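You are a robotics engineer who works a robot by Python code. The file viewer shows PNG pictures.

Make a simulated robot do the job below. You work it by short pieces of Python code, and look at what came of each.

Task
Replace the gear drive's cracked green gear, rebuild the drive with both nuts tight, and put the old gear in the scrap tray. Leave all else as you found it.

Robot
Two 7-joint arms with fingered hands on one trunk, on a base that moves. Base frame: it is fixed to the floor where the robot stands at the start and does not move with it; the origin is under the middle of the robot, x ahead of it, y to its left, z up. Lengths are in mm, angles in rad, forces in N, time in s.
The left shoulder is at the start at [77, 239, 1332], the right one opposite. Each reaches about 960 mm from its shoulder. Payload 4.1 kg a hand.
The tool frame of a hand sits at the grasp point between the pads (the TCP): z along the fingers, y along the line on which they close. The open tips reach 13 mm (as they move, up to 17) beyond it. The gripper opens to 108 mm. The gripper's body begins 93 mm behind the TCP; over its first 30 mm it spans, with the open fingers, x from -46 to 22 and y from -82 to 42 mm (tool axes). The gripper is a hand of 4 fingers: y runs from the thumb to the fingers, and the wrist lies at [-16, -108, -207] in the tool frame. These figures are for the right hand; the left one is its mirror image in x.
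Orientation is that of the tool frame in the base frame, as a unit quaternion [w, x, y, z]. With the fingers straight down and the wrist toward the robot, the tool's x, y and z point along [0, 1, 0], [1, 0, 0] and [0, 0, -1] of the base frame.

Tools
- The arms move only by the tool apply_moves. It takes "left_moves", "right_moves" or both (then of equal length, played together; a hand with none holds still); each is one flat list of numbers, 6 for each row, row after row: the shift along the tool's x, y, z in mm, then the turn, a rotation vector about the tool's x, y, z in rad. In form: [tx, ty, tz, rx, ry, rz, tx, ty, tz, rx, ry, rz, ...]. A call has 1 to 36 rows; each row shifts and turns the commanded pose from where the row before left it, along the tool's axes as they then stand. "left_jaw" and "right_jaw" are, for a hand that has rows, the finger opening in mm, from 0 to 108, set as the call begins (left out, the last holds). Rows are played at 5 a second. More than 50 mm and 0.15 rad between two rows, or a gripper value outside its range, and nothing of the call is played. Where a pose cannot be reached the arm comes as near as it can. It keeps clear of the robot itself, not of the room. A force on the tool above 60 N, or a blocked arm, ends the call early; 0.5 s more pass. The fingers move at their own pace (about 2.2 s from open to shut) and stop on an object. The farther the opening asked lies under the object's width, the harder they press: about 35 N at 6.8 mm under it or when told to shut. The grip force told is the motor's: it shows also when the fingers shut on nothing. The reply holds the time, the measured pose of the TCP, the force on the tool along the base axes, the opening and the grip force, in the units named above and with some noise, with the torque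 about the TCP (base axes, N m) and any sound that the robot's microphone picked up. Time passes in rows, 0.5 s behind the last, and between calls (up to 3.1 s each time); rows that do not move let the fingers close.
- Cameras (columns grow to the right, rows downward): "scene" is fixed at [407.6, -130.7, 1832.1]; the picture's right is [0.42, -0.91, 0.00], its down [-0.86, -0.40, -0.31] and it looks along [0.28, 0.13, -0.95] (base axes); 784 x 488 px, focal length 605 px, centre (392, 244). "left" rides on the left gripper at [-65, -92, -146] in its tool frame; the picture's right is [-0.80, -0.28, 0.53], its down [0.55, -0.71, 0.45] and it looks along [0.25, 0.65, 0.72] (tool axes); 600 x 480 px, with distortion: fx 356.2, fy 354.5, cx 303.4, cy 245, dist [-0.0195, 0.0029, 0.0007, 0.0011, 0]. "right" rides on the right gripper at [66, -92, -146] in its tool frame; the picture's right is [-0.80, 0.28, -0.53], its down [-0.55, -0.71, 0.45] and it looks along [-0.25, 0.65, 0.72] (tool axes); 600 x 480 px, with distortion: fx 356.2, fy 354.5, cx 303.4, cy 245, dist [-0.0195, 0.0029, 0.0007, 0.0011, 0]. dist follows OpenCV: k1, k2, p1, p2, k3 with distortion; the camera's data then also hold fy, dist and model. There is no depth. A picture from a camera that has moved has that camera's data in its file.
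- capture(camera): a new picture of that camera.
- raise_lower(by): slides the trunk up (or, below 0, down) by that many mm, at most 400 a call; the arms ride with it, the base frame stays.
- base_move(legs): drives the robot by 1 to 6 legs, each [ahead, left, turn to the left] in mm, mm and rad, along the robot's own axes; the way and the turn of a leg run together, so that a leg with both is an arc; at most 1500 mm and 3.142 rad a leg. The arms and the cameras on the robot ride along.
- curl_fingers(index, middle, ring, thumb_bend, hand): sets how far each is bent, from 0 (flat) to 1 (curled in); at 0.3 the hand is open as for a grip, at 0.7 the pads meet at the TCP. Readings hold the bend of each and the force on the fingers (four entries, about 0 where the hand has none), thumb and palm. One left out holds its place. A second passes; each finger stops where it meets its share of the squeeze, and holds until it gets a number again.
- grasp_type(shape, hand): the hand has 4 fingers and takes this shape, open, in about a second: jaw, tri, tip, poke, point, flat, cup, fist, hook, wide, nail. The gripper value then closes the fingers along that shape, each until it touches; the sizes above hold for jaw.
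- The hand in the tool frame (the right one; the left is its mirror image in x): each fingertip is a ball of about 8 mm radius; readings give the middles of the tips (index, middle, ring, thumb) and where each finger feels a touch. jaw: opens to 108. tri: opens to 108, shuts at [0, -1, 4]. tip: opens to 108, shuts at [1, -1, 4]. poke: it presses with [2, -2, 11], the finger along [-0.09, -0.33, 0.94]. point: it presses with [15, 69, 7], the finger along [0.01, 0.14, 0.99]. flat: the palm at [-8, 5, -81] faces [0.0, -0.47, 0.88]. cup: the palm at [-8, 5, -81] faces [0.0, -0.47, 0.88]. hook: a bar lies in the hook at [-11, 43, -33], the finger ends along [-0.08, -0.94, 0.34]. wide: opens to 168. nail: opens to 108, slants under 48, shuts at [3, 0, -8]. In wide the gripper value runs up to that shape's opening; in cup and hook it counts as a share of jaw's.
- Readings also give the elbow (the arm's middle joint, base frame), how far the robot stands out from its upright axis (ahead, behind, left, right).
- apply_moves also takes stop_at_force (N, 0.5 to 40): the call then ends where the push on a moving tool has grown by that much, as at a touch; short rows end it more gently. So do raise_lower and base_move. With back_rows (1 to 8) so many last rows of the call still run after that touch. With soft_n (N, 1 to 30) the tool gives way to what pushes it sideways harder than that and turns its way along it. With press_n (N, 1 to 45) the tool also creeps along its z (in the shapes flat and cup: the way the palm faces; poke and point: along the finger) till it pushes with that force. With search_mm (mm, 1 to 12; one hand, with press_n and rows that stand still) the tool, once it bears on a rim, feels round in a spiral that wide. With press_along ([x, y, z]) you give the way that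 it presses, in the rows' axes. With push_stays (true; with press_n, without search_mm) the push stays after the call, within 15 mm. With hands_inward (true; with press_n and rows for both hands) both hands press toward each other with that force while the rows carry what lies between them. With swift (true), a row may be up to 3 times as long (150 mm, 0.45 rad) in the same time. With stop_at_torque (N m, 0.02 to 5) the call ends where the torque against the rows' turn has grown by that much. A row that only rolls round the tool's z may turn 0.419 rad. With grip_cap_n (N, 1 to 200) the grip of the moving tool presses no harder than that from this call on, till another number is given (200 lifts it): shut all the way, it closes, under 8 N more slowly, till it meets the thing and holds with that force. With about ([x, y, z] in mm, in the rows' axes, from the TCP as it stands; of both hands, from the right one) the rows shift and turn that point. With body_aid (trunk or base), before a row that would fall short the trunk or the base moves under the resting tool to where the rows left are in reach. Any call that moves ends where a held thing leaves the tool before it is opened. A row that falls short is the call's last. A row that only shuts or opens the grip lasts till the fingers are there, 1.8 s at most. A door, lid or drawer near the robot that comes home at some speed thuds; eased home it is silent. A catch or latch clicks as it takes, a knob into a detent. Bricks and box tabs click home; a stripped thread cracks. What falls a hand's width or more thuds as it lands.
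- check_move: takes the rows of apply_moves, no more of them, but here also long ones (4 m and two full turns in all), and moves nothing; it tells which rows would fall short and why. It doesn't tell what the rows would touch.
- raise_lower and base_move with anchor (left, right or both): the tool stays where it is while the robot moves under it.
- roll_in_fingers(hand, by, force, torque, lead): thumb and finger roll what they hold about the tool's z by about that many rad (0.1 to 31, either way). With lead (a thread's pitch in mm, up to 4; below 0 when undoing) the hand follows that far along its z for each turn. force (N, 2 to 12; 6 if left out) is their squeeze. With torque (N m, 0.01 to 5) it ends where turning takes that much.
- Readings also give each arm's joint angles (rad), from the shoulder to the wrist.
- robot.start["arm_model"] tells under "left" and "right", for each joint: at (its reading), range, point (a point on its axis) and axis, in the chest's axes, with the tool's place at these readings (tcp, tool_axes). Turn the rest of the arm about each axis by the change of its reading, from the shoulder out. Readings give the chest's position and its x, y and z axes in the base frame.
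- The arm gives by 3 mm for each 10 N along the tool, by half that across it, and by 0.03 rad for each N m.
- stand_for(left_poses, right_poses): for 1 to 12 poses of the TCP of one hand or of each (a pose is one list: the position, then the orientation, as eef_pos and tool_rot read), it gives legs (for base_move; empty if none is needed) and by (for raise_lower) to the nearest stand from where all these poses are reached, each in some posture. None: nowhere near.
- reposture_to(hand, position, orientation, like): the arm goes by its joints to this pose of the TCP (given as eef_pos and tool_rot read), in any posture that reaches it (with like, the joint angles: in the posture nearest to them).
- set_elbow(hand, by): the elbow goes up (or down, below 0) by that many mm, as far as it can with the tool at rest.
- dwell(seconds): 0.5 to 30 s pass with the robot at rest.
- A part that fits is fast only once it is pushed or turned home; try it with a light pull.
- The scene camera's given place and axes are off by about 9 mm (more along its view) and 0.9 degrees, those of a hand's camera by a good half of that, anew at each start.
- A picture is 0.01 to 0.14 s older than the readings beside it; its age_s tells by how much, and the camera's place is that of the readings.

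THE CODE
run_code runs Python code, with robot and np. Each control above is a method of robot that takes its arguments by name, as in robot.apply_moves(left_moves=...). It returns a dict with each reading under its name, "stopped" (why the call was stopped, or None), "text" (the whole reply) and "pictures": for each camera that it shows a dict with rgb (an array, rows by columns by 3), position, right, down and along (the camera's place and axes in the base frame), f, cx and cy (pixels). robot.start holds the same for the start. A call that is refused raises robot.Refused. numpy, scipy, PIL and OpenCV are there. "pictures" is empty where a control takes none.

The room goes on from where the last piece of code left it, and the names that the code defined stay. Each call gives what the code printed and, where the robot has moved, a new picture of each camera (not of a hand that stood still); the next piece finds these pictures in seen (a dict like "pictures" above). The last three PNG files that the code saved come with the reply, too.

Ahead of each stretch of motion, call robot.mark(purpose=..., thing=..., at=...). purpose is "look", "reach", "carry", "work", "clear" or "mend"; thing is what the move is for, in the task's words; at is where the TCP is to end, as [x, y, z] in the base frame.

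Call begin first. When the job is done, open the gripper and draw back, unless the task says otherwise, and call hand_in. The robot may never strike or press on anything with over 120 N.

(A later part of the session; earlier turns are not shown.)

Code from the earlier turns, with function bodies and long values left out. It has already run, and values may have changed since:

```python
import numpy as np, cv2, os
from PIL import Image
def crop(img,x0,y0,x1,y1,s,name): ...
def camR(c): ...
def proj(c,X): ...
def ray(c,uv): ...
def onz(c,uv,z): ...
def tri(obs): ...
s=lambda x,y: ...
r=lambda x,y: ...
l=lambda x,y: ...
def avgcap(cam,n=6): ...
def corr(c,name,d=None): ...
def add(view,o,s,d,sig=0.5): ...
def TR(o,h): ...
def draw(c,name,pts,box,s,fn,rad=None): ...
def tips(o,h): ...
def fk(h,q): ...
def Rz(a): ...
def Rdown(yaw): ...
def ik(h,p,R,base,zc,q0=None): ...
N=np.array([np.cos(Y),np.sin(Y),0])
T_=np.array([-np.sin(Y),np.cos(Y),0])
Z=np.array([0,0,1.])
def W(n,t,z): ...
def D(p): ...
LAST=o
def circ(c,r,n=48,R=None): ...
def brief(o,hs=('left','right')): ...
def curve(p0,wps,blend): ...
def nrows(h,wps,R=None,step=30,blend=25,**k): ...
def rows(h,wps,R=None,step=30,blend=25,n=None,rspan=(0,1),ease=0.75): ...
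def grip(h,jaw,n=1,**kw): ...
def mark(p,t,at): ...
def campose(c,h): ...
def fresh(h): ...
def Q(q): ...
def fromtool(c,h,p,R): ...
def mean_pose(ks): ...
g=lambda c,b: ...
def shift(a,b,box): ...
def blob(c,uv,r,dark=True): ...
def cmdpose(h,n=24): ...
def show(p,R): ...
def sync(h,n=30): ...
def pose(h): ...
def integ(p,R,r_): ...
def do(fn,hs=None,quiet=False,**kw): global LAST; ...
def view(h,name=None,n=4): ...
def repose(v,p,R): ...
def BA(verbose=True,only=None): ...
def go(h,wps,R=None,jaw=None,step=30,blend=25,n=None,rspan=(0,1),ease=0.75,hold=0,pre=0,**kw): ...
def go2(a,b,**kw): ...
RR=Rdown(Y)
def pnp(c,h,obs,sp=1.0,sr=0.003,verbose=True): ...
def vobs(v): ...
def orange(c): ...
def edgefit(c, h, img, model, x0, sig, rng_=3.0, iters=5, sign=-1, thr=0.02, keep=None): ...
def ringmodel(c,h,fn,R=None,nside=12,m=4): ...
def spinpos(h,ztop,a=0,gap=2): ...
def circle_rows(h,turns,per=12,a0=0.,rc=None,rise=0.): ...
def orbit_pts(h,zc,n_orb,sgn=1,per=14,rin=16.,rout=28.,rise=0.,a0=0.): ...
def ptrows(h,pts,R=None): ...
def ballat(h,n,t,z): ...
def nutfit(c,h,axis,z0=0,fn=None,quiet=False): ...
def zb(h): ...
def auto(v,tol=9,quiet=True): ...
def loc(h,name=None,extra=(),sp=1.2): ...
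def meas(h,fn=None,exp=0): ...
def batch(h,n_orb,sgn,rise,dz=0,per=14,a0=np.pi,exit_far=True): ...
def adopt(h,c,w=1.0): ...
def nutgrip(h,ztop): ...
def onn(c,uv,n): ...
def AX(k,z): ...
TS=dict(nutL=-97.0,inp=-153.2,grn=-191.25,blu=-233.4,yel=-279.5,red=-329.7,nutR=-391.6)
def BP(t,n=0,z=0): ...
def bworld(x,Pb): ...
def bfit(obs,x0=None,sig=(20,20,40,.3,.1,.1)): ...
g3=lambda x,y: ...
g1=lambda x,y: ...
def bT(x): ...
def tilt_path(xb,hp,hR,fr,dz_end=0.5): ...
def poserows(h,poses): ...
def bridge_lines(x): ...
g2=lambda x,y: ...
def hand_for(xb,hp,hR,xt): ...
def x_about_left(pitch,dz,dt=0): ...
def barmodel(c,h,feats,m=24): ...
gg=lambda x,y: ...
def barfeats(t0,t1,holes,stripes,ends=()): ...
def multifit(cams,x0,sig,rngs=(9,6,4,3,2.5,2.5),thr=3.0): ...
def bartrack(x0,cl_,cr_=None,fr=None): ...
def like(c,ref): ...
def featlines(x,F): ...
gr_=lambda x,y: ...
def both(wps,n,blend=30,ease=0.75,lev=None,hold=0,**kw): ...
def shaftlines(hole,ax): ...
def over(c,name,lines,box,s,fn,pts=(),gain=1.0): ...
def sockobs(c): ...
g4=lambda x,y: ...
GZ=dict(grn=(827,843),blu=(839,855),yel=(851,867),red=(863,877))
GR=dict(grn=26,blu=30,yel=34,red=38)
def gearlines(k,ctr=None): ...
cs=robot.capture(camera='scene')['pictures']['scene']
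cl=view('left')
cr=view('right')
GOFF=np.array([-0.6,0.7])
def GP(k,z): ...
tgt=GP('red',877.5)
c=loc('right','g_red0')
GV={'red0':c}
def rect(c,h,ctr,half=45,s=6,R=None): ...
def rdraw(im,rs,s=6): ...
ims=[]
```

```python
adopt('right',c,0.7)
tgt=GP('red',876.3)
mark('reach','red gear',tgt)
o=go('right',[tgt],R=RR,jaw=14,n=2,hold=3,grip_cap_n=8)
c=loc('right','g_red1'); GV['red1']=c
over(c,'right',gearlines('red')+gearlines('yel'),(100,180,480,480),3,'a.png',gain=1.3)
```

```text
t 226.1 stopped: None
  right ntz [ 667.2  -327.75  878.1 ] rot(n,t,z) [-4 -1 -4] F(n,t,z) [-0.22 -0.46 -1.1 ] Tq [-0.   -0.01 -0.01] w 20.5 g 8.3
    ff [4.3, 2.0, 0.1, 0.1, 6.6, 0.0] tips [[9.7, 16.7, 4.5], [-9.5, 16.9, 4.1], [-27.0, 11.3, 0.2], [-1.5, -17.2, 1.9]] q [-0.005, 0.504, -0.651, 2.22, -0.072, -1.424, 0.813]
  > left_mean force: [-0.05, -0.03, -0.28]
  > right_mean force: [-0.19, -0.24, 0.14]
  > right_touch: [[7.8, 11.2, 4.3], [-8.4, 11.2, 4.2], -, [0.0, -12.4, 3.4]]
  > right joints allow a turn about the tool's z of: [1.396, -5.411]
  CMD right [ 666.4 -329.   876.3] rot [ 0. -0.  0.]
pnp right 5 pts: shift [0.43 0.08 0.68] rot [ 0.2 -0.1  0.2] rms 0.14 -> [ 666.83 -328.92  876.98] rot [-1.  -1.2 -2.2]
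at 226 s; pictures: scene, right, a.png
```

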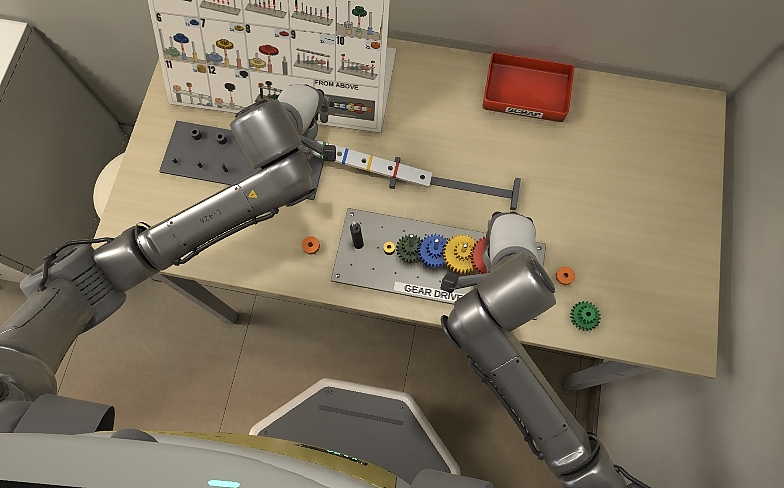

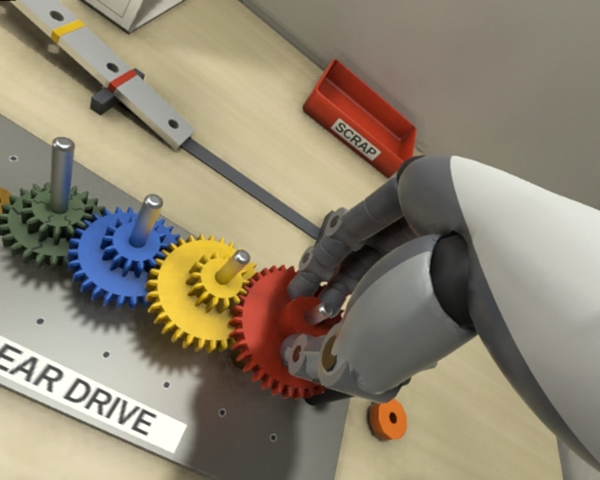

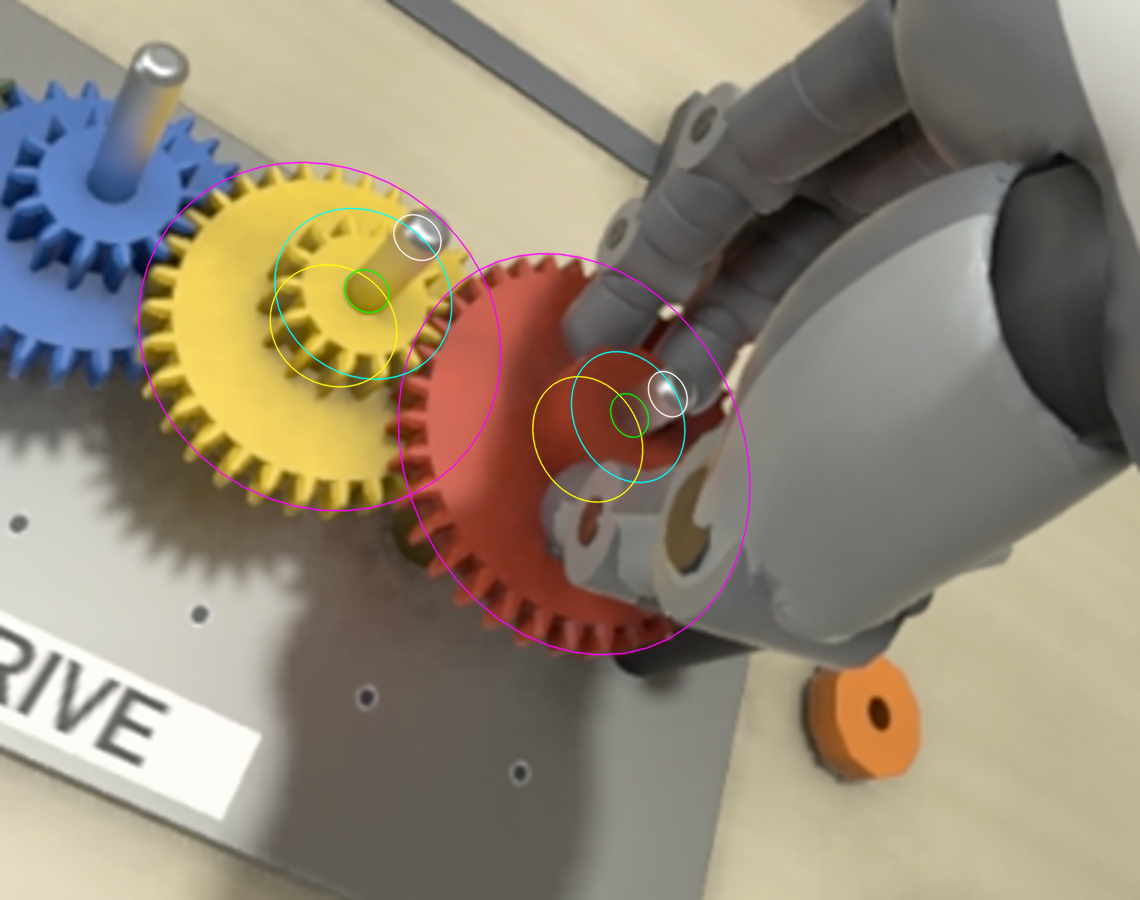

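```python
HOLD={'red':(c['tp'].copy(),c['tR'].copy())}
p,R=pose('right'); tgt=p+44*Z
mark('carry','red gear',tgt)
o=go('right',[tgt],n=7,ease=0.6)
c=loc('right','g_red2'); GV['red2']=c
over(c,'right',gearlines('red',AX('red',0)+44*Z)[:3]+[circ(AX('red',889),4)]+gearlines('yel'),(100,180,480,480),3,'a.png',gain=1.3)
```

```text
t 228.0 stopped: None
  right ntz [ 665.02 -329.77  919.2 ] rot(n,t,z) [-4 -1 -4] F(n,t,z) [-0.24  0.27 -0.8 ] Tq [ 0.03 -0.02  0.  ] w 21.0 g 7.9
    ff [3.9, 1.9, 0.0, 0.1, 5.9, 0.0] tips [[9.7, 16.7, 4.5], [-9.5, 16.9, 4.1], [-27.0, 11.3, 0.2], [-1.5, -17.2, 1.9]] q [0.044, 0.518, -0.634, 2.323, -0.023, -1.559, 0.81]
  > right_touch: [[6.7, 11.3, 4.2], [-7.4, 10.9, 4.2], -, [-0.2, -12.6, 1.4]]
  > right joints allow a turn about the tool's z of: [1.222, -5.411]
  CMD right [ 666.4 -329.   920.3] rot [ 0. -0.  0.]
pnp right 5 pts: shift [-0.17 -0.29 -0.15] rot [-0.   0.1 -1. ] rms 0.13 -> [ 666.23 -329.29  920.15] rot [-1.6 -0.6 -2.4]
at 228 s; pictures: scene, right, a.png
```

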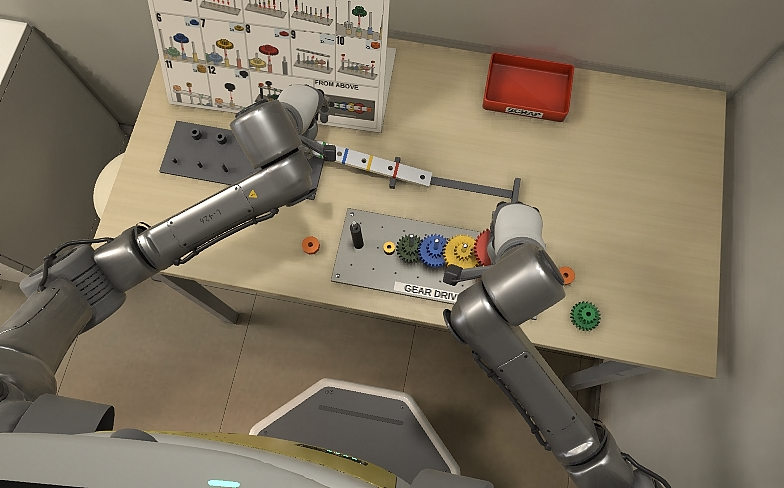

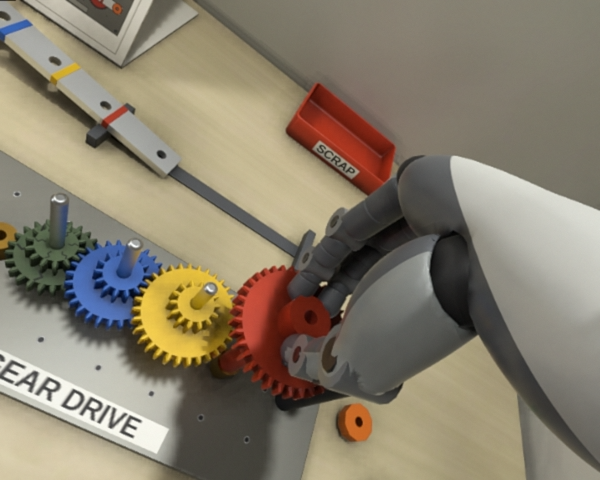

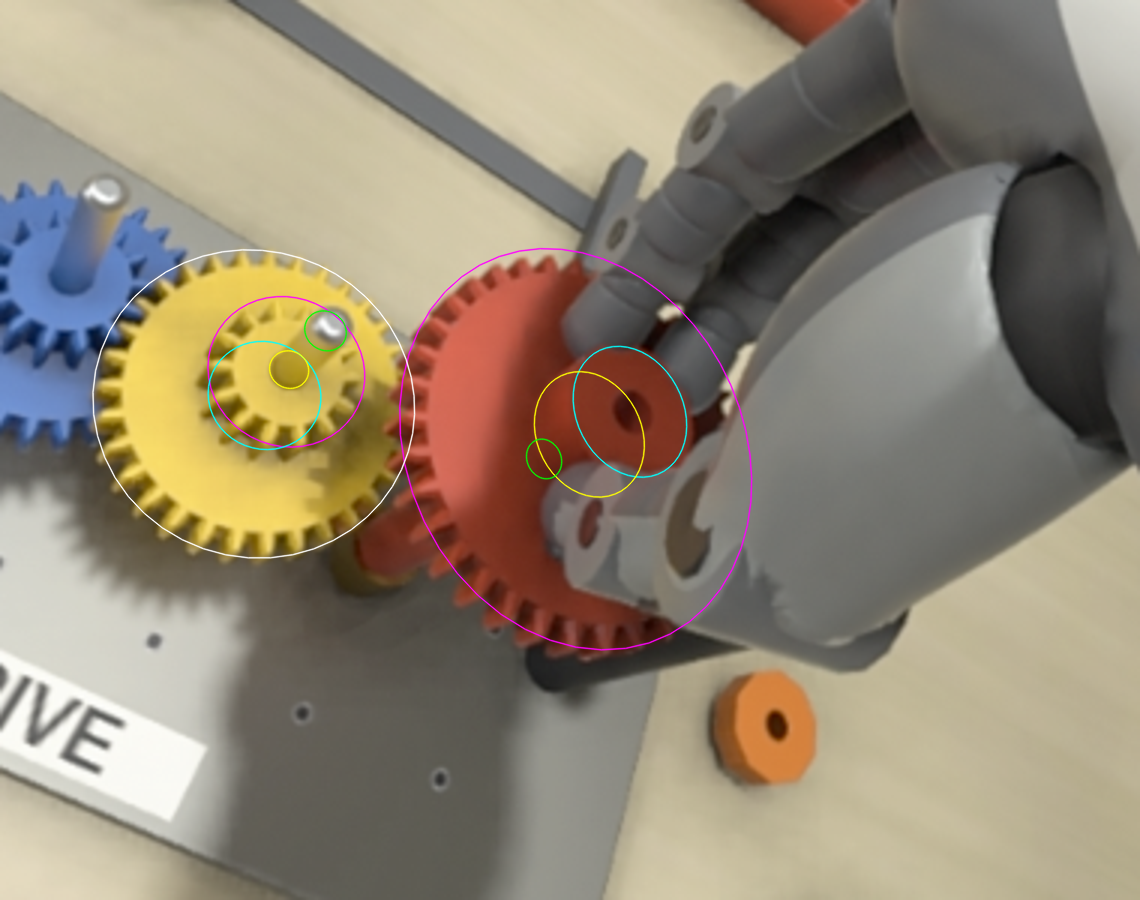

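```python
SPOT={'red':(790,-445),'yel':(885,-305),'blu':(885,-215),'grn':(720,-548)}
SET={}
n_,t_=SPOT['red']
mark('carry','red gear',W(n_,t_,802.7))
o=go('right',[W(700,-345,938),W(n_,t_,900),W(n_,t_,807)],step=32,blend=40)
o=go('right',[W(n_,t_,799.5)],n=4,ease=0,stop_at_force=2.0)
c=loc('right','g_red3'); GV['red3']=c
print(D(LAST['right_elbow']))
```

```text
t 230.9 stopped: None
  right ntz [ 791.01 -444.04  806.8 ] rot(n,t,z) [-3  0 -4] F(n,t,z) [ 0.25  0.55 -1.  ] Tq [ 0.02 -0.01 -0.01] w 19.6 g 8.2
    ff [4.2, 2.5, 0.1, 0.0, 6.2, 0.0] tips [[9.7, 16.7, 4.5], [-8.6, 17.1, 4.5], [-27.0, 11.3, 0.2], [-1.4, -18.0, 3.3]] q [0.14, 0.578, -0.466, 1.751, 0.209, -1.049, 0.632]
  > right_touch: [[6.8, 10.8, 4.0], [-6.6, 10.7, 3.6], -, [-0.7, -12.0, 2.4]]
  > right joints allow a turn about the tool's z of: [3.142, -3.84]
  CMD right [ 790. -445.  807.] rot [ 0. -0.  0.]
t 232.2 stopped: stopped in row 4 (right hand): the force on the tool changed by as much as was asked; the commanded pose now lies on the row's line, as far along as the tool got
  right ntz [ 790.34 -443.87  803.2 ] rot(n,t,z) [-3  0 -4] F(n,t,z) [ 0.63 -0.37  1.4 ] Tq [0.02 0.   0.01] w 19.4 g 8.1
    ff [3.4, 2.5, 0.1, 0.1, 6.1, 0.0] tips [[9.7, 16.7, 4.5], [-8.6, 17.1, 4.5], [-27.0, 11.3, 0.2], [-1.4, -18.0, 3.3]] q [0.14, 0.574, -0.468, 1.738, 0.204, -1.038, 0.63]
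  > right_touch: [[6.9, 10.8, 4.0], [-7.1, 10.6, 2.9], -, [-0.1, -12.1, 3.5]]
  > right joints allow a turn about the tool's z of: [3.142, -3.84]
  > stopped in row 4 (right hand): the force on the tool changed by as much as was asked; the commanded pose now lies on the row's line, as far along as the tool got
  CMD right [ 790.01 -444.99  803.85] rot [ 0. -0.  0.]
no landmarks
[ 352.92 -558.14 1014.  ]
at 232 s; pictures: scene, right
```

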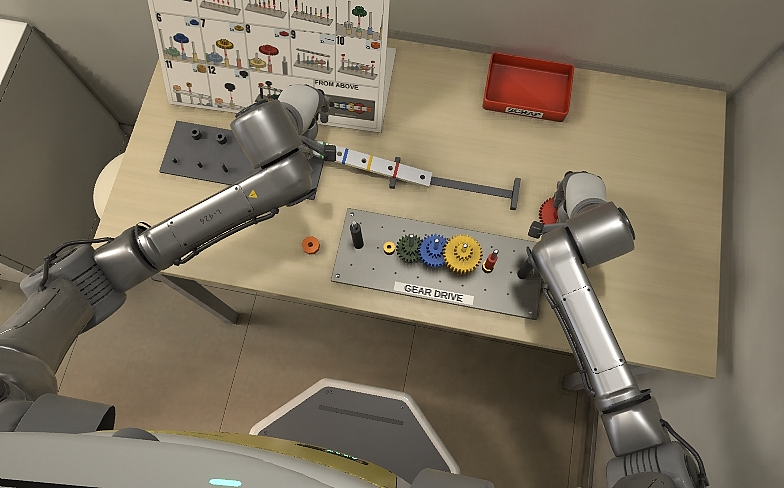

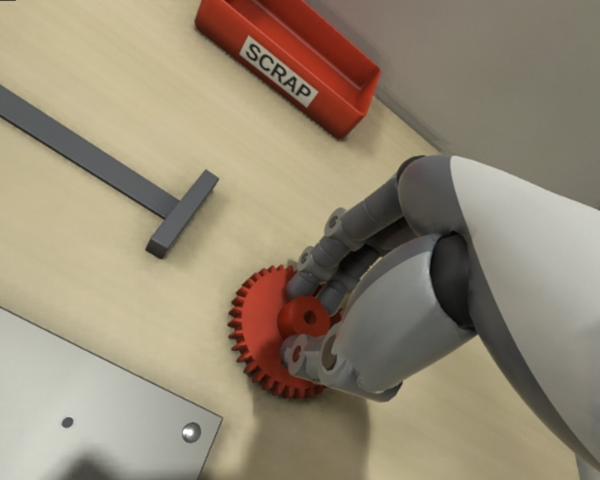

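```python
SET['red']=pose('right')
p,R=pose('right')
tgt=GP('yel',864.5)
mark('reach','yellow gear',tgt)
o=go('right',[p+45*Z,W(745,-350,918),GP('yel',930),tgt],R=RR,jaw=52,step=32,blend=25,pre=2)
c=loc('right','g_yel0'); GV['yel0']=c
over(c,'right',gearlines('yel')+gearlines('blu'),(100,180,480,480),3,'a.png',gain=1.3)
```

```text
t 237.2 stopped: None
  right ntz [ 667.49 -277.48  864.7 ] rot(n,t,z) [-6  1 -4] F(n,t,z) [-0.17  0.15  0.1 ] Tq [-0.01 -0.02 -0.03] w 51.7 g 0.0
    ff [0.0, 0.1, 0.1, 0.1, 0.1, 0.0] tips [[8.0, 32.8, 4.2], [-10.3, 33.3, 4.2], [-28.4, 34.6, 0.3], [-3.4, -33.9, 3.0]] q [0.031, 0.412, -0.745, 2.154, -0.168, -1.454, 0.855]
  > right joints allow a turn about the tool's z of: [1.222, -5.585]
  CMD right [ 666.4 -278.8  864.5] rot [0. 0. 0.]
pnp right 5 pts: shift [-0.06  0.12  0.35] rot [-1.1  0.1 -1.8] rms 0.20 -> [ 666.34 -278.68  864.85] rot [-3.7  0.1 -3.5]
at 237 s; pictures: scene, right, a.png
```

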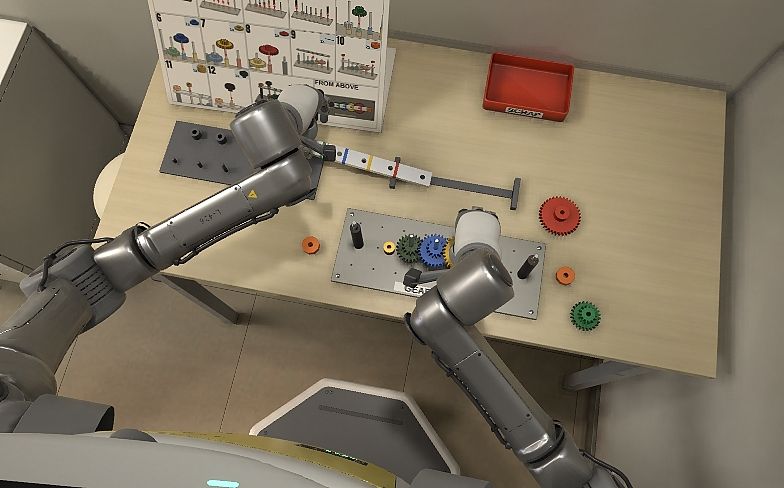

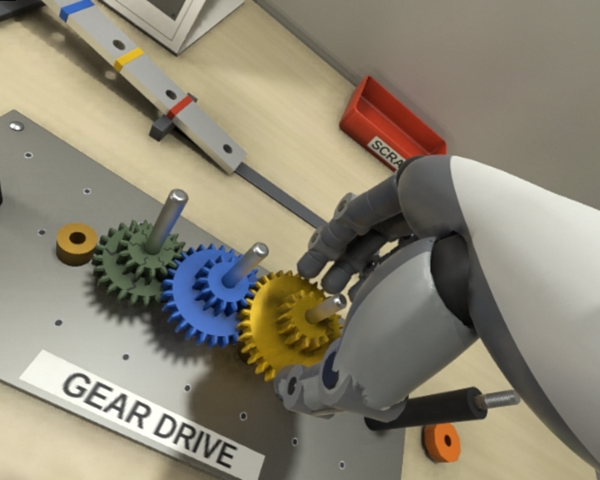

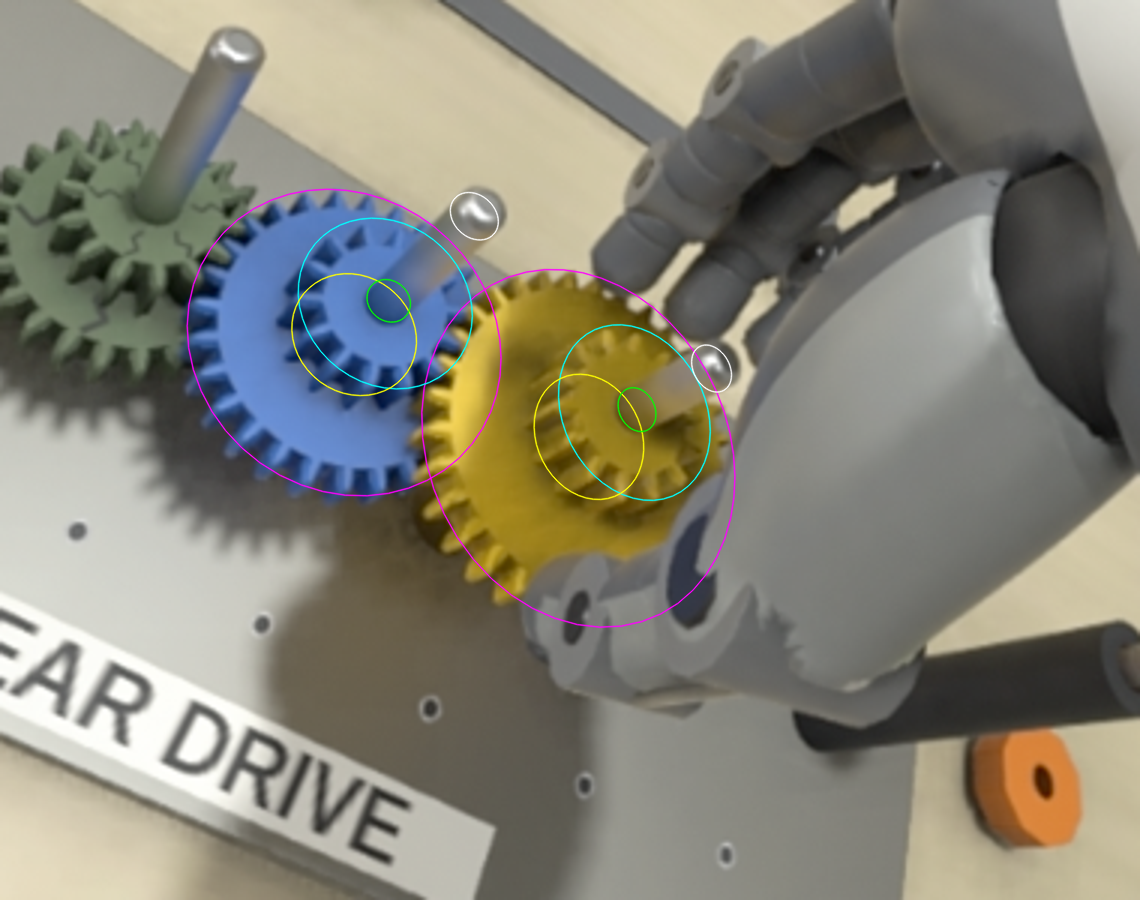

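```python
o=grip('right',19,n=5,grip_cap_n=8)
c=loc('right','g_yel1'); GV['yel1']=c; HOLD['yel']=(c['tp'].copy(),c['tR'].copy())
ff=LAST['right_finger forces']
if min(ff[0],ff[1])>0.8 and ff[4]>3:
    p,R=pose('right'); tgt=p+57*Z
    mark('carry','yellow gear',tgt)
    o=go('right',[tgt],n=8,ease=0.6)
    c=loc('right','g_yel2'); GV['yel2']=c
    over(c,'right',gearlines('yel',AX('yel',0)+57*Z)[:4]+gearlines('blu'),(100,180,480,480),3,'a.png',gain=1.3)
```

```text
t 239.1 stopped: None
  right ntz [ 667.22 -278.13  864.9 ] rot(n,t,z) [-4 -1 -4] F(n,t,z) [-0.43  0.32 -0.7 ] Tq [-0.02  0.01  0.04] w 23.1 g 8.1
    ff [4.4, 2.9, 0.0, 0.0, 7.0, 0.1] tips [[7.8, 19.4, 4.3], [-10.3, 19.3, 4.3], [-27.3, 14.2, -0.3], [-1.0, -20.8, 3.0]] q [0.031, 0.412, -0.745, 2.152, -0.166, -1.45, 0.855]
  > left_mean force: [-0.06, -0.14, -0.03]
  > right_mean force: [-0.07, 0.1, 0.48]
  > right_touch: [[7.4, 14.4, 4.6], [-8.7, 13.5, 3.9], -, [-2.2, -14.9, 2.9]]
  > right joints allow a turn about the tool's z of: [1.222, -5.585]
  CMD right [ 666.4 -278.8  864.5] rot [0. 0. 0.]
pnp right 6 pts: shift [ 0.84 -0.16  0.08] rot [-0.5 -0.4 -1.1] rms 0.14 -> [ 667.24 -278.96  864.58] rot [-3.3 -0.6 -3. ]
t 241.4 stopped: None
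  right ntz [ 667.52 -276.97  919.8 ] rot(n,t,z) [-3  0 -4] F(n,t,z) [-1.18  0.62  0.1 ] Tq [0.01 0.02 0.02] w 24.0 g 8.2
    ff [3.6, 3.2, 0.0, 0.0, 7.0, 0.0] tips [[8.7, 18.8, 3.9], [-9.5, 19.4, 5.5], [-27.3, 14.2, -0.3], [-1.0, -20.8, 3.0]] q [0.096, 0.405, -0.724, 2.285, -0.119, -1.632, 0.829]
  > right_touch: [[8.0, 14.2, 4.0], [-9.4, 14.2, 4.1], -, [-0.4, -15.0, 3.2]]
  > right joints allow a turn about the tool's z of: [1.047, -5.585]
  CMD right [ 666.4 -278.8  921.5] rot [0. 0. 0.]
pnp right 5 pts: shift [ 0.27  0.71 -0.4 ] rot [ 0.7 -0.3 -0.2] rms 0.13 -> [ 666.67 -278.09  921.1 ] rot [-0.8 -1.  -2.2]
at 241 s; pictures: scene, right, a.png
```

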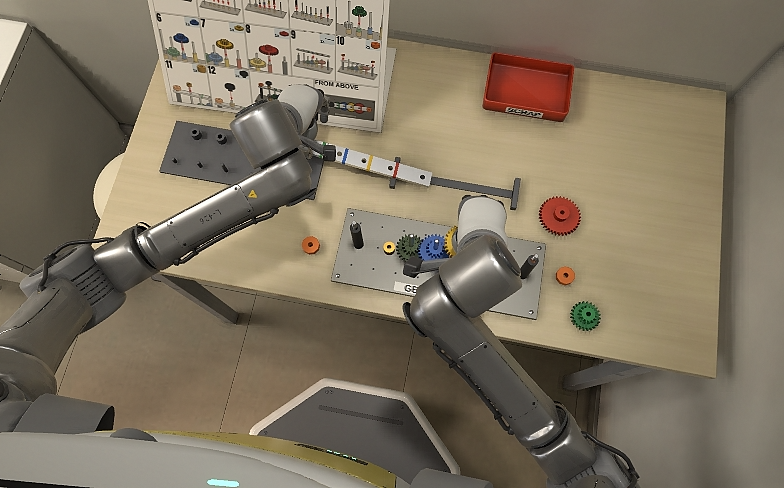

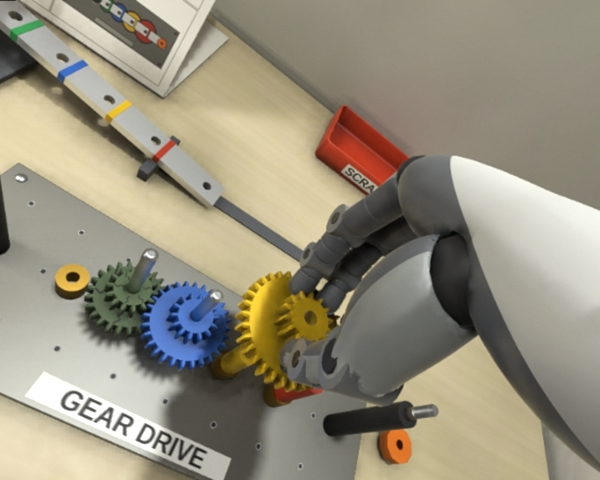

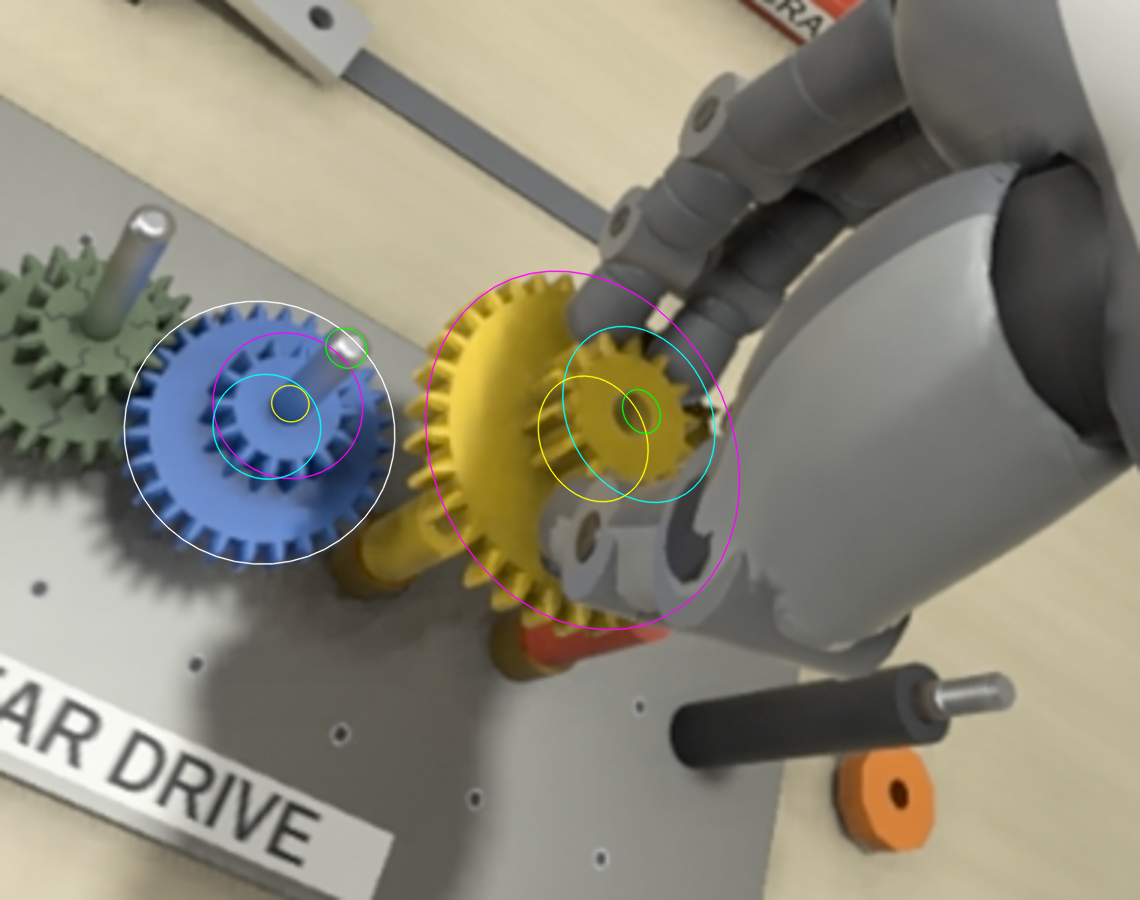

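```python
n_,t_=SPOT['yel']
mark('carry','yellow gear',W(n_,t_,802.7))
o=go('right',[W(700,-283,930),W(n_,t_,880),W(n_,t_,806.5)],step=32,blend=40)
o=go('right',[W(n_,t_,799.5)],n=4,ease=0,stop_at_force=2.0)
GV['yel3']=view('right'); SET['yel']=pose('right')
assert o['stopped'] and D(pose('right')[0])[2]<805.5
p,R=pose('right')
tgt=GP('blu',852.5)
mark('reach','blue gear',tgt)
o=go('right',[p+45*Z,W(740,-250,920),GP('blu',930),tgt],R=RR,jaw=52,step=32,blend=25,pre=2)
c=loc('right','g_blu0'); GV['blu0']=c
over(c,'right',gearlines('blu')+gearlines('grn'),(100,180,480,480),3,'a.png',gain=1.3)
```

```text
t 244.5 stopped: None
  right ntz [ 885.4  -303.62  804.9 ] rot(n,t,z) [-6  1 -4] F(n,t,z) [ 0.44  0.09 -0.1 ] Tq [ 0.01 -0.   -0.07] w 24.2 g 5.7
    ff [3.0, 2.4, 0.1, 0.0, 5.1, 0.0] tips [[8.7, 18.8, 3.9], [-10.7, 18.6, 4.9], [-27.3, 14.2, -0.3], [-1.0, -20.8, 3.0]] q [0.435, 0.335, -0.62, 1.421, 0.089, -1.08, 0.757]
  > right_touch: [[7.1, 13.8, 4.1], [-8.4, 14.1, 4.4], -, [-1.0, -14.6, 3.4]]
  > right joints allow a turn about the tool's z of: [1.745, -1.92]
  CMD right [ 885.  -305.   806.5] rot [0. 0. 0.]
t 245.7 stopped: stopped in row 4 (right hand): the force on the tool changed by as much as was asked; the commanded pose now lies on the row's line, as far along as the tool got
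  right ntz [ 886.18 -305.38  802.7 ] rot(n,t,z) [-4 -1 -4] F(n,t,z) [0.46 0.19 1.  ] Tq [ 0.   -0.02 -0.02] w 26.5 g 5.8
    ff [3.2, 2.7, 0.0, 0.0, 5.2, 0.0] tips [[8.7, 18.8, 3.9], [-10.7, 18.6, 4.9], [-27.3, 14.2, -0.3], [-0.7, -21.0, 2.2]] q [0.433, 0.333, -0.62, 1.415, 0.087, -1.073, 0.757]
  > right_touch: [[8.5, 14.4, 3.6], [-7.7, 13.2, 4.0], -, [-0.8, -14.4, 2.1]]
  > right joints allow a turn about the tool's z of: [1.745, -1.92]
  > stopped in row 4 (right hand): the force on the tool changed by as much as was asked; the commanded pose now lies on the row's line, as far along as the tool got
  CMD right [ 885.51 -304.37  803.06] rot [0. 0. 0.]
t 250.7 stopped: None
  right ntz [ 668.25 -232.49  852.8 ] rot(n,t,z) [-6  1 -4] F(n,t,z) [-0.44 -0.5  -0.3 ] Tq [ 0.01 -0.   -0.02] w 51.9 g 0.0
    ff [0.1, 0.1, 0.1, 0.0, 0.2, 0.0] tips [[9.5, 33.5, 4.0], [-10.5, 33.1, 3.7], [-28.1, 34.6, 0.3], [-3.2, -33.5, 3.0]] q [0.07, 0.337, -0.833, 2.077, -0.237, -1.466, 0.911]
  > right joints allow a turn about the tool's z of: [1.047, -5.585]
  CMD right [ 666.4 -232.7  852.5] rot [0. 0. 0.]
pnp right 6 pts: shift [ 0.19 -0.35  1.07] rot [-0.9  0.2  0.1] rms 0.10 -> [ 666.59 -233.05  853.57] rot [-3.3  0.2 -1.9]
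at 251 s; pictures: scene, right, a.png
```

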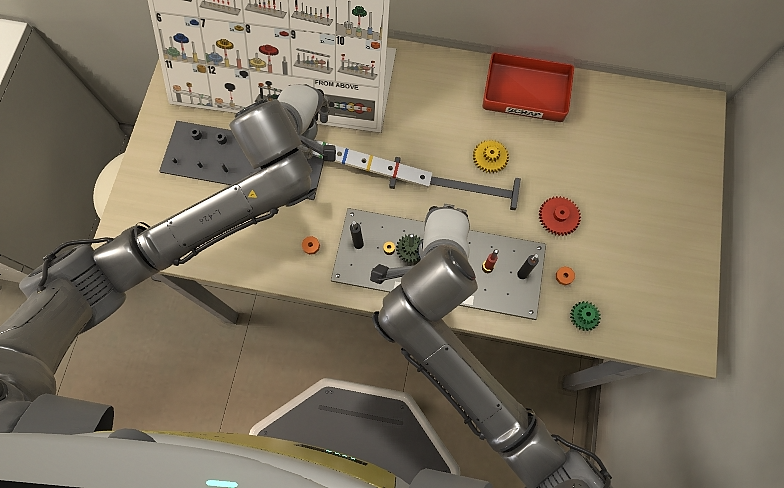

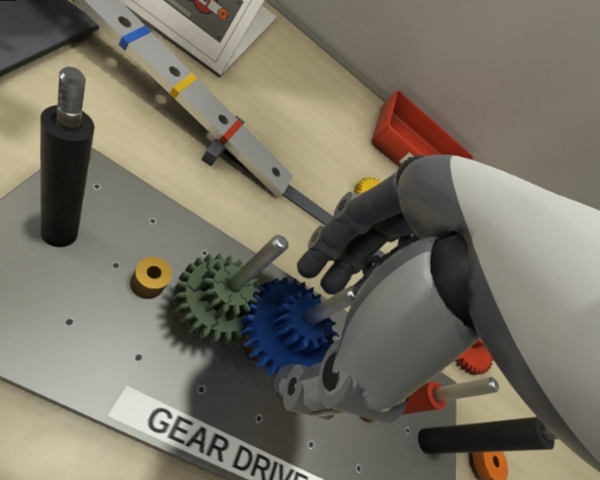

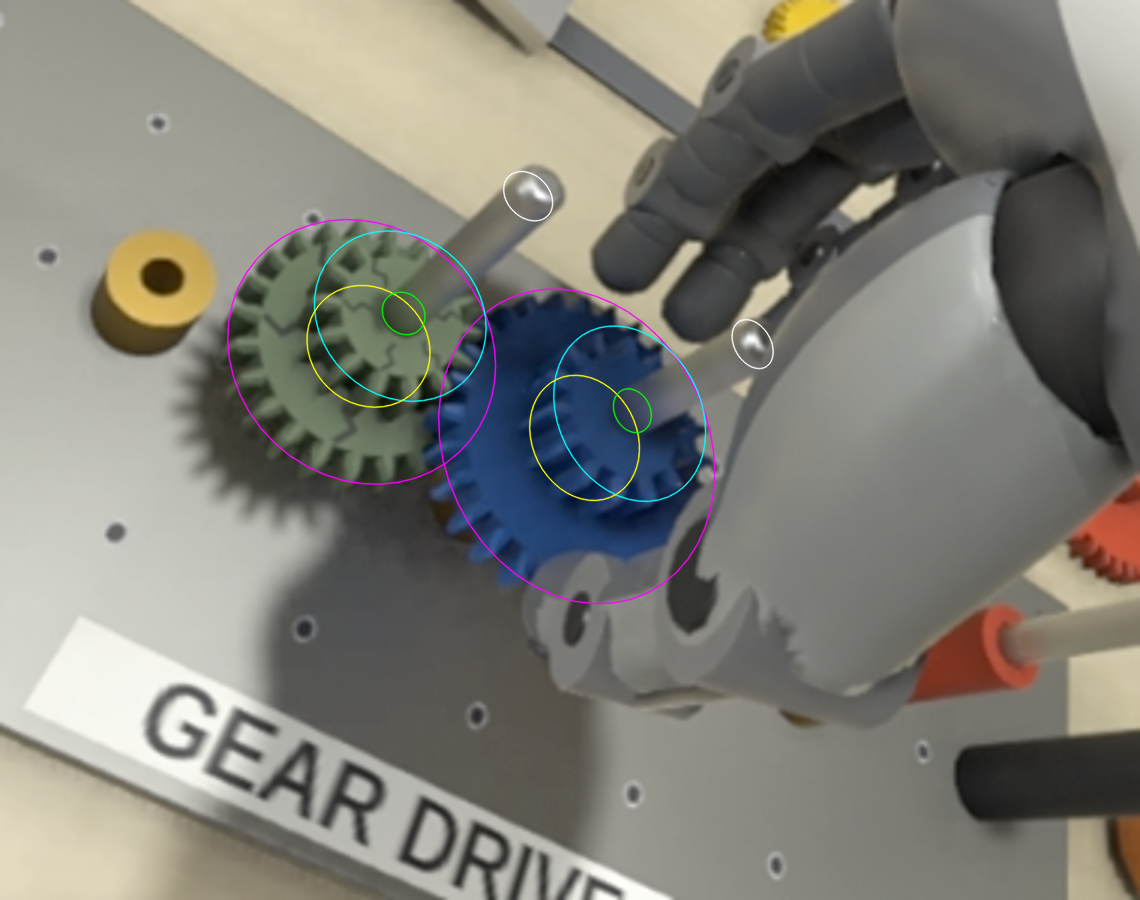

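```python
o=grip('right',16,n=5,grip_cap_n=8)
c=loc('right','g_blu1'); GV['blu1']=c; HOLD['blu']=(c['tp'].copy(),c['tR'].copy())
ff=LAST['right_finger forces']
if min(ff[0],ff[1])>0.8 and ff[4]>3 and ff[2]<0.5 and ff[5]<0.5:
    p,R=pose('right'); tgt=p+69*Z
    mark('carry','blue gear',tgt)
    o=go('right',[tgt],n=9,ease=0.6)
    c=loc('right','g_blu2'); GV['blu2']=c
    over(c,'right',gearlines('blu',AX('blu',0)+69*Z)[:4]+gearlines('grn'),(100,180,480,480),3,'a.png',gain=1.3)
```

```text
t 253.0 stopped: None
  right ntz [ 668.21 -232.27  852.5 ] rot(n,t,z) [-4 -1 -4] F(n,t,z) [ 1.21 -0.11 -0.4 ] Tq [-0.02 -0.04  0.02] w 23.7 g 8.2
    ff [4.3, 2.9, 0.0, 0.0, 6.7, 0.0] tips [[8.3, 19.1, 4.9], [-9.6, 18.3, 4.7], [-27.3, 12.9, 0.1], [-1.4, -21.2, 3.0]] q [0.068, 0.337, -0.833, 2.075, -0.239, -1.464, 0.913]
  > left_mean force: [-0.06, -0.21, -0.01]
  > right_mean force: [0.41, -0.02, 0.27]
  > right_touch: [[6.4, 13.5, 4.1], [-7.8, 13.6, 3.7], -, [-0.9, -15.1, 3.2]]
  > right joints allow a turn about the tool's z of: [1.047, -5.585]
  CMD right [ 666.4 -232.7  852.5] rot [0. 0. 0.]
pnp right 6 pts: shift [ 0.24 -0.11  0.22] rot [-0.2 -0.  -0.2] rms 0.11 -> [ 666.64 -232.81  852.72] rot [-2.2 -0.5 -2.3]
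t 256.0 stopped: None
  right ntz [ 666.24 -232.27  920.4 ] rot(n,t,z) [-4 -1 -4] F(n,t,z) [ 1.15  0.42 -1.  ] Tq [-0.01 -0.03  0.03] w 23.2 g 8.2
    ff [3.9, 2.9, 0.0, 0.0, 6.6, 0.0] tips [[8.3, 19.1, 4.9], [-9.6, 18.3, 4.7], [-27.3, 12.9, 0.1], [-1.4, -21.2, 3.0]] q [0.138, 0.314, -0.805, 2.234, -0.194, -1.681, 0.859]
  > right_touch: [[7.0, 13.9, 4.1], [-7.8, 13.9, 4.0], -, [-0.5, -14.4, 2.7]]
  > right joints allow a turn about the tool's z of: [0.873, -5.76]
  CMD right [ 666.4 -232.7  921.5] rot [0. 0. 0.]
pnp right 6 pts: shift [-0.46  0.31 -0.48] rot [ 0.8  0.3 -0.8] rms 0.07 -> [ 665.94 -232.39  921.02] rot [-1.6  0.1 -2.5]
at 256 s; pictures: scene, right, a.png
```

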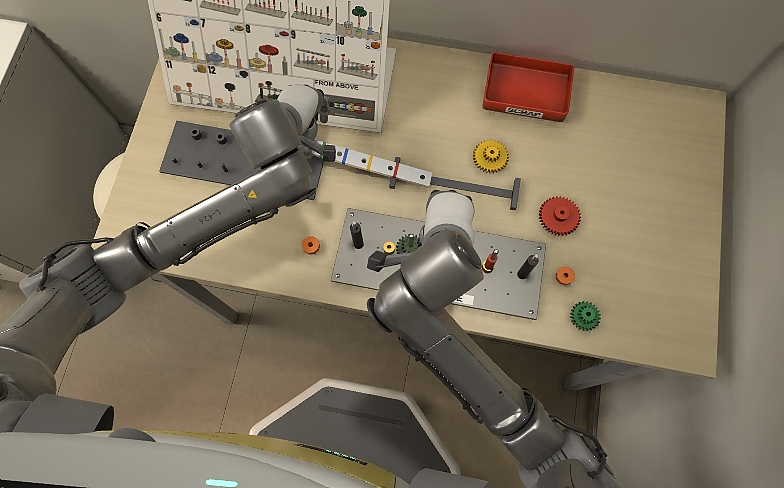

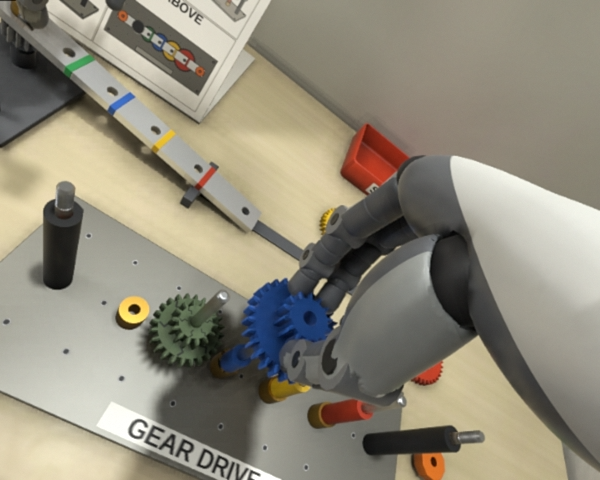

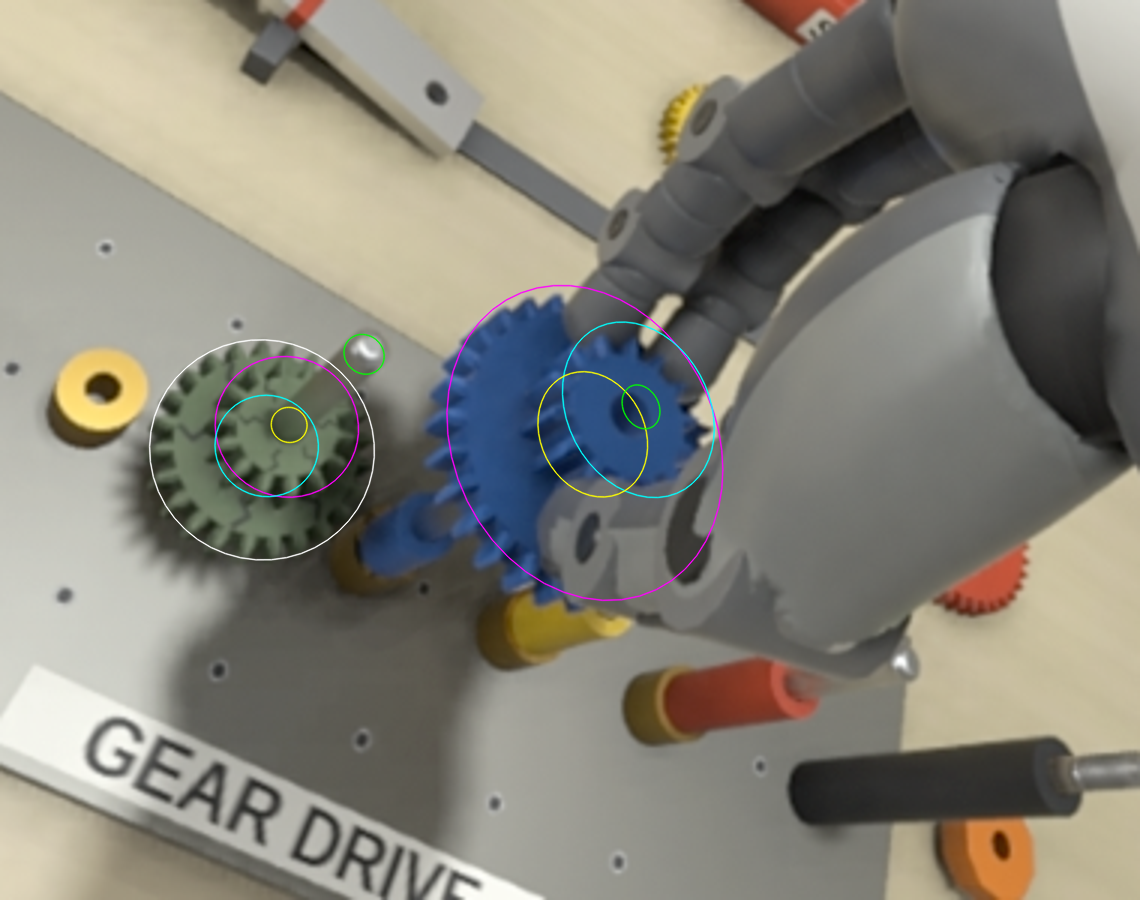

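```python
SPOT['blu']=(885,-220)
n_,t_=SPOT['blu']
mark('carry','blue gear',W(n_,t_,802.7))
o=go('right',[W(700,-231,930),W(n_,t_,880),W(n_,t_,806.5)],step=32,blend=40)
o=go('right',[W(n_,t_,799.5)],n=4,ease=0,stop_at_force=2.0)
GV['blu3']=view('right'); SET['blu']=pose('right')
assert o['stopped'] and D(pose('right')[0])[2]<805.5
p,R=pose('right')
tgt=GP('grn',840.3)
mark('reach','cracked green gear',tgt)
o=go('right',[p+50*Z,W(745,-202,920),GP('grn',930),tgt],R=RR,jaw=52,step=32,blend=25,pre=2)
c=loc('right','g_grn0'); GV['grn0']=c
over(c,'right',gearlines('grn'),(100,180,480,480),3,'a.png',gain=1.3)
```

```text
t 259.0 stopped: None
  right ntz [ 886.71 -219.18  806.  ] rot(n,t,z) [-6  1 -4] F(n,t,z) [ 0.47  1.01 -0.5 ] Tq [0.01 0.03 0.03] w 23.2 g 8.2
    ff [3.9, 2.9, 0.0, 0.0, 6.8, 0.1] tips [[8.3, 19.1, 4.9], [-9.6, 18.3, 4.7], [-27.3, 12.9, 0.1], [-1.4, -21.2, 3.0]] q [0.492, 0.209, -0.696, 1.346, -0.003, -1.122, 0.859]
  > right_touch: [[7.4, 13.6, 4.2], [-8.0, 13.6, 4.3], -, [-0.7, -14.7, 3.8]]
  > right joints allow a turn about the tool's z of: [1.571, -1.92]
  CMD right [ 885.  -220.   806.5] rot [0. 0. 0.]
t 260.3 stopped: stopped in row 4 (right hand): the force on the tool changed by as much as was asked; the commanded pose now lies on the row's line, as far along as the tool got
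  right ntz [ 885.86 -219.68  803.4 ] rot(n,t,z) [-4 -1 -4] F(n,t,z) [-0.31  0.39  0.8 ] Tq [-0.01 -0.02 -0.01] w 23.2 g 8.3
    ff [4.2, 3.0, 0.0, 0.1, 7.0, 0.1] tips [[9.1, 17.9, 5.5], [-9.6, 18.3, 4.7], [-27.3, 12.9, 0.1], [-1.4, -21.2, 3.0]] q [0.492, 0.206, -0.696, 1.337, -0.009, -1.115, 0.86]
  > right_touch: [[6.5, 14.3, 5.0], [-8.9, 14.2, 3.1], -, [-0.8, -14.9, 3.2]]
  > right joints allow a turn about the tool's z of: [1.571, -1.92]
  > stopped in row 4 (right hand): the force on the tool changed by as much as was asked; the commanded pose now lies on the row's line, as far along as the tool got
  CMD right [ 885.26 -220.2   803.21] rot [0. 0. 0.]
t 265.5 stopped: None
  right ntz [ 666.05 -190.14  840.  ] rot(n,t,z) [-6  1 -4] F(n,t,z) [-0.53 -0.07 -0.4 ] Tq [-0.05  0.05  0.02] w 50.1 g 0.0
    ff [0.0, 0.0, 0.0, 0.0, 0.0, 0.0] tips [[8.9, 34.0, 4.5], [-8.6, 33.6, 4.7], [-27.9, 35.1, 1.0], [-2.8, -34.0, 3.5]] q [0.094, 0.264, -0.897, 1.991, -0.297, -1.466, 0.958]
  > right joints allow a turn about the tool's z of: [0.873, -3.665]
  CMD right [ 666.4  -190.55  840.3 ] rot [0. 0. 0.]
pnp right 4 pts: shift [-1.48 -0.4   0.4 ] rot [-0.6  0.5 -0.3] rms 0.08 -> [ 664.92 -190.95  840.7 ] rot [-2.8  0.4 -1.9]
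at 266 s; pictures: scene, right, a.png
```

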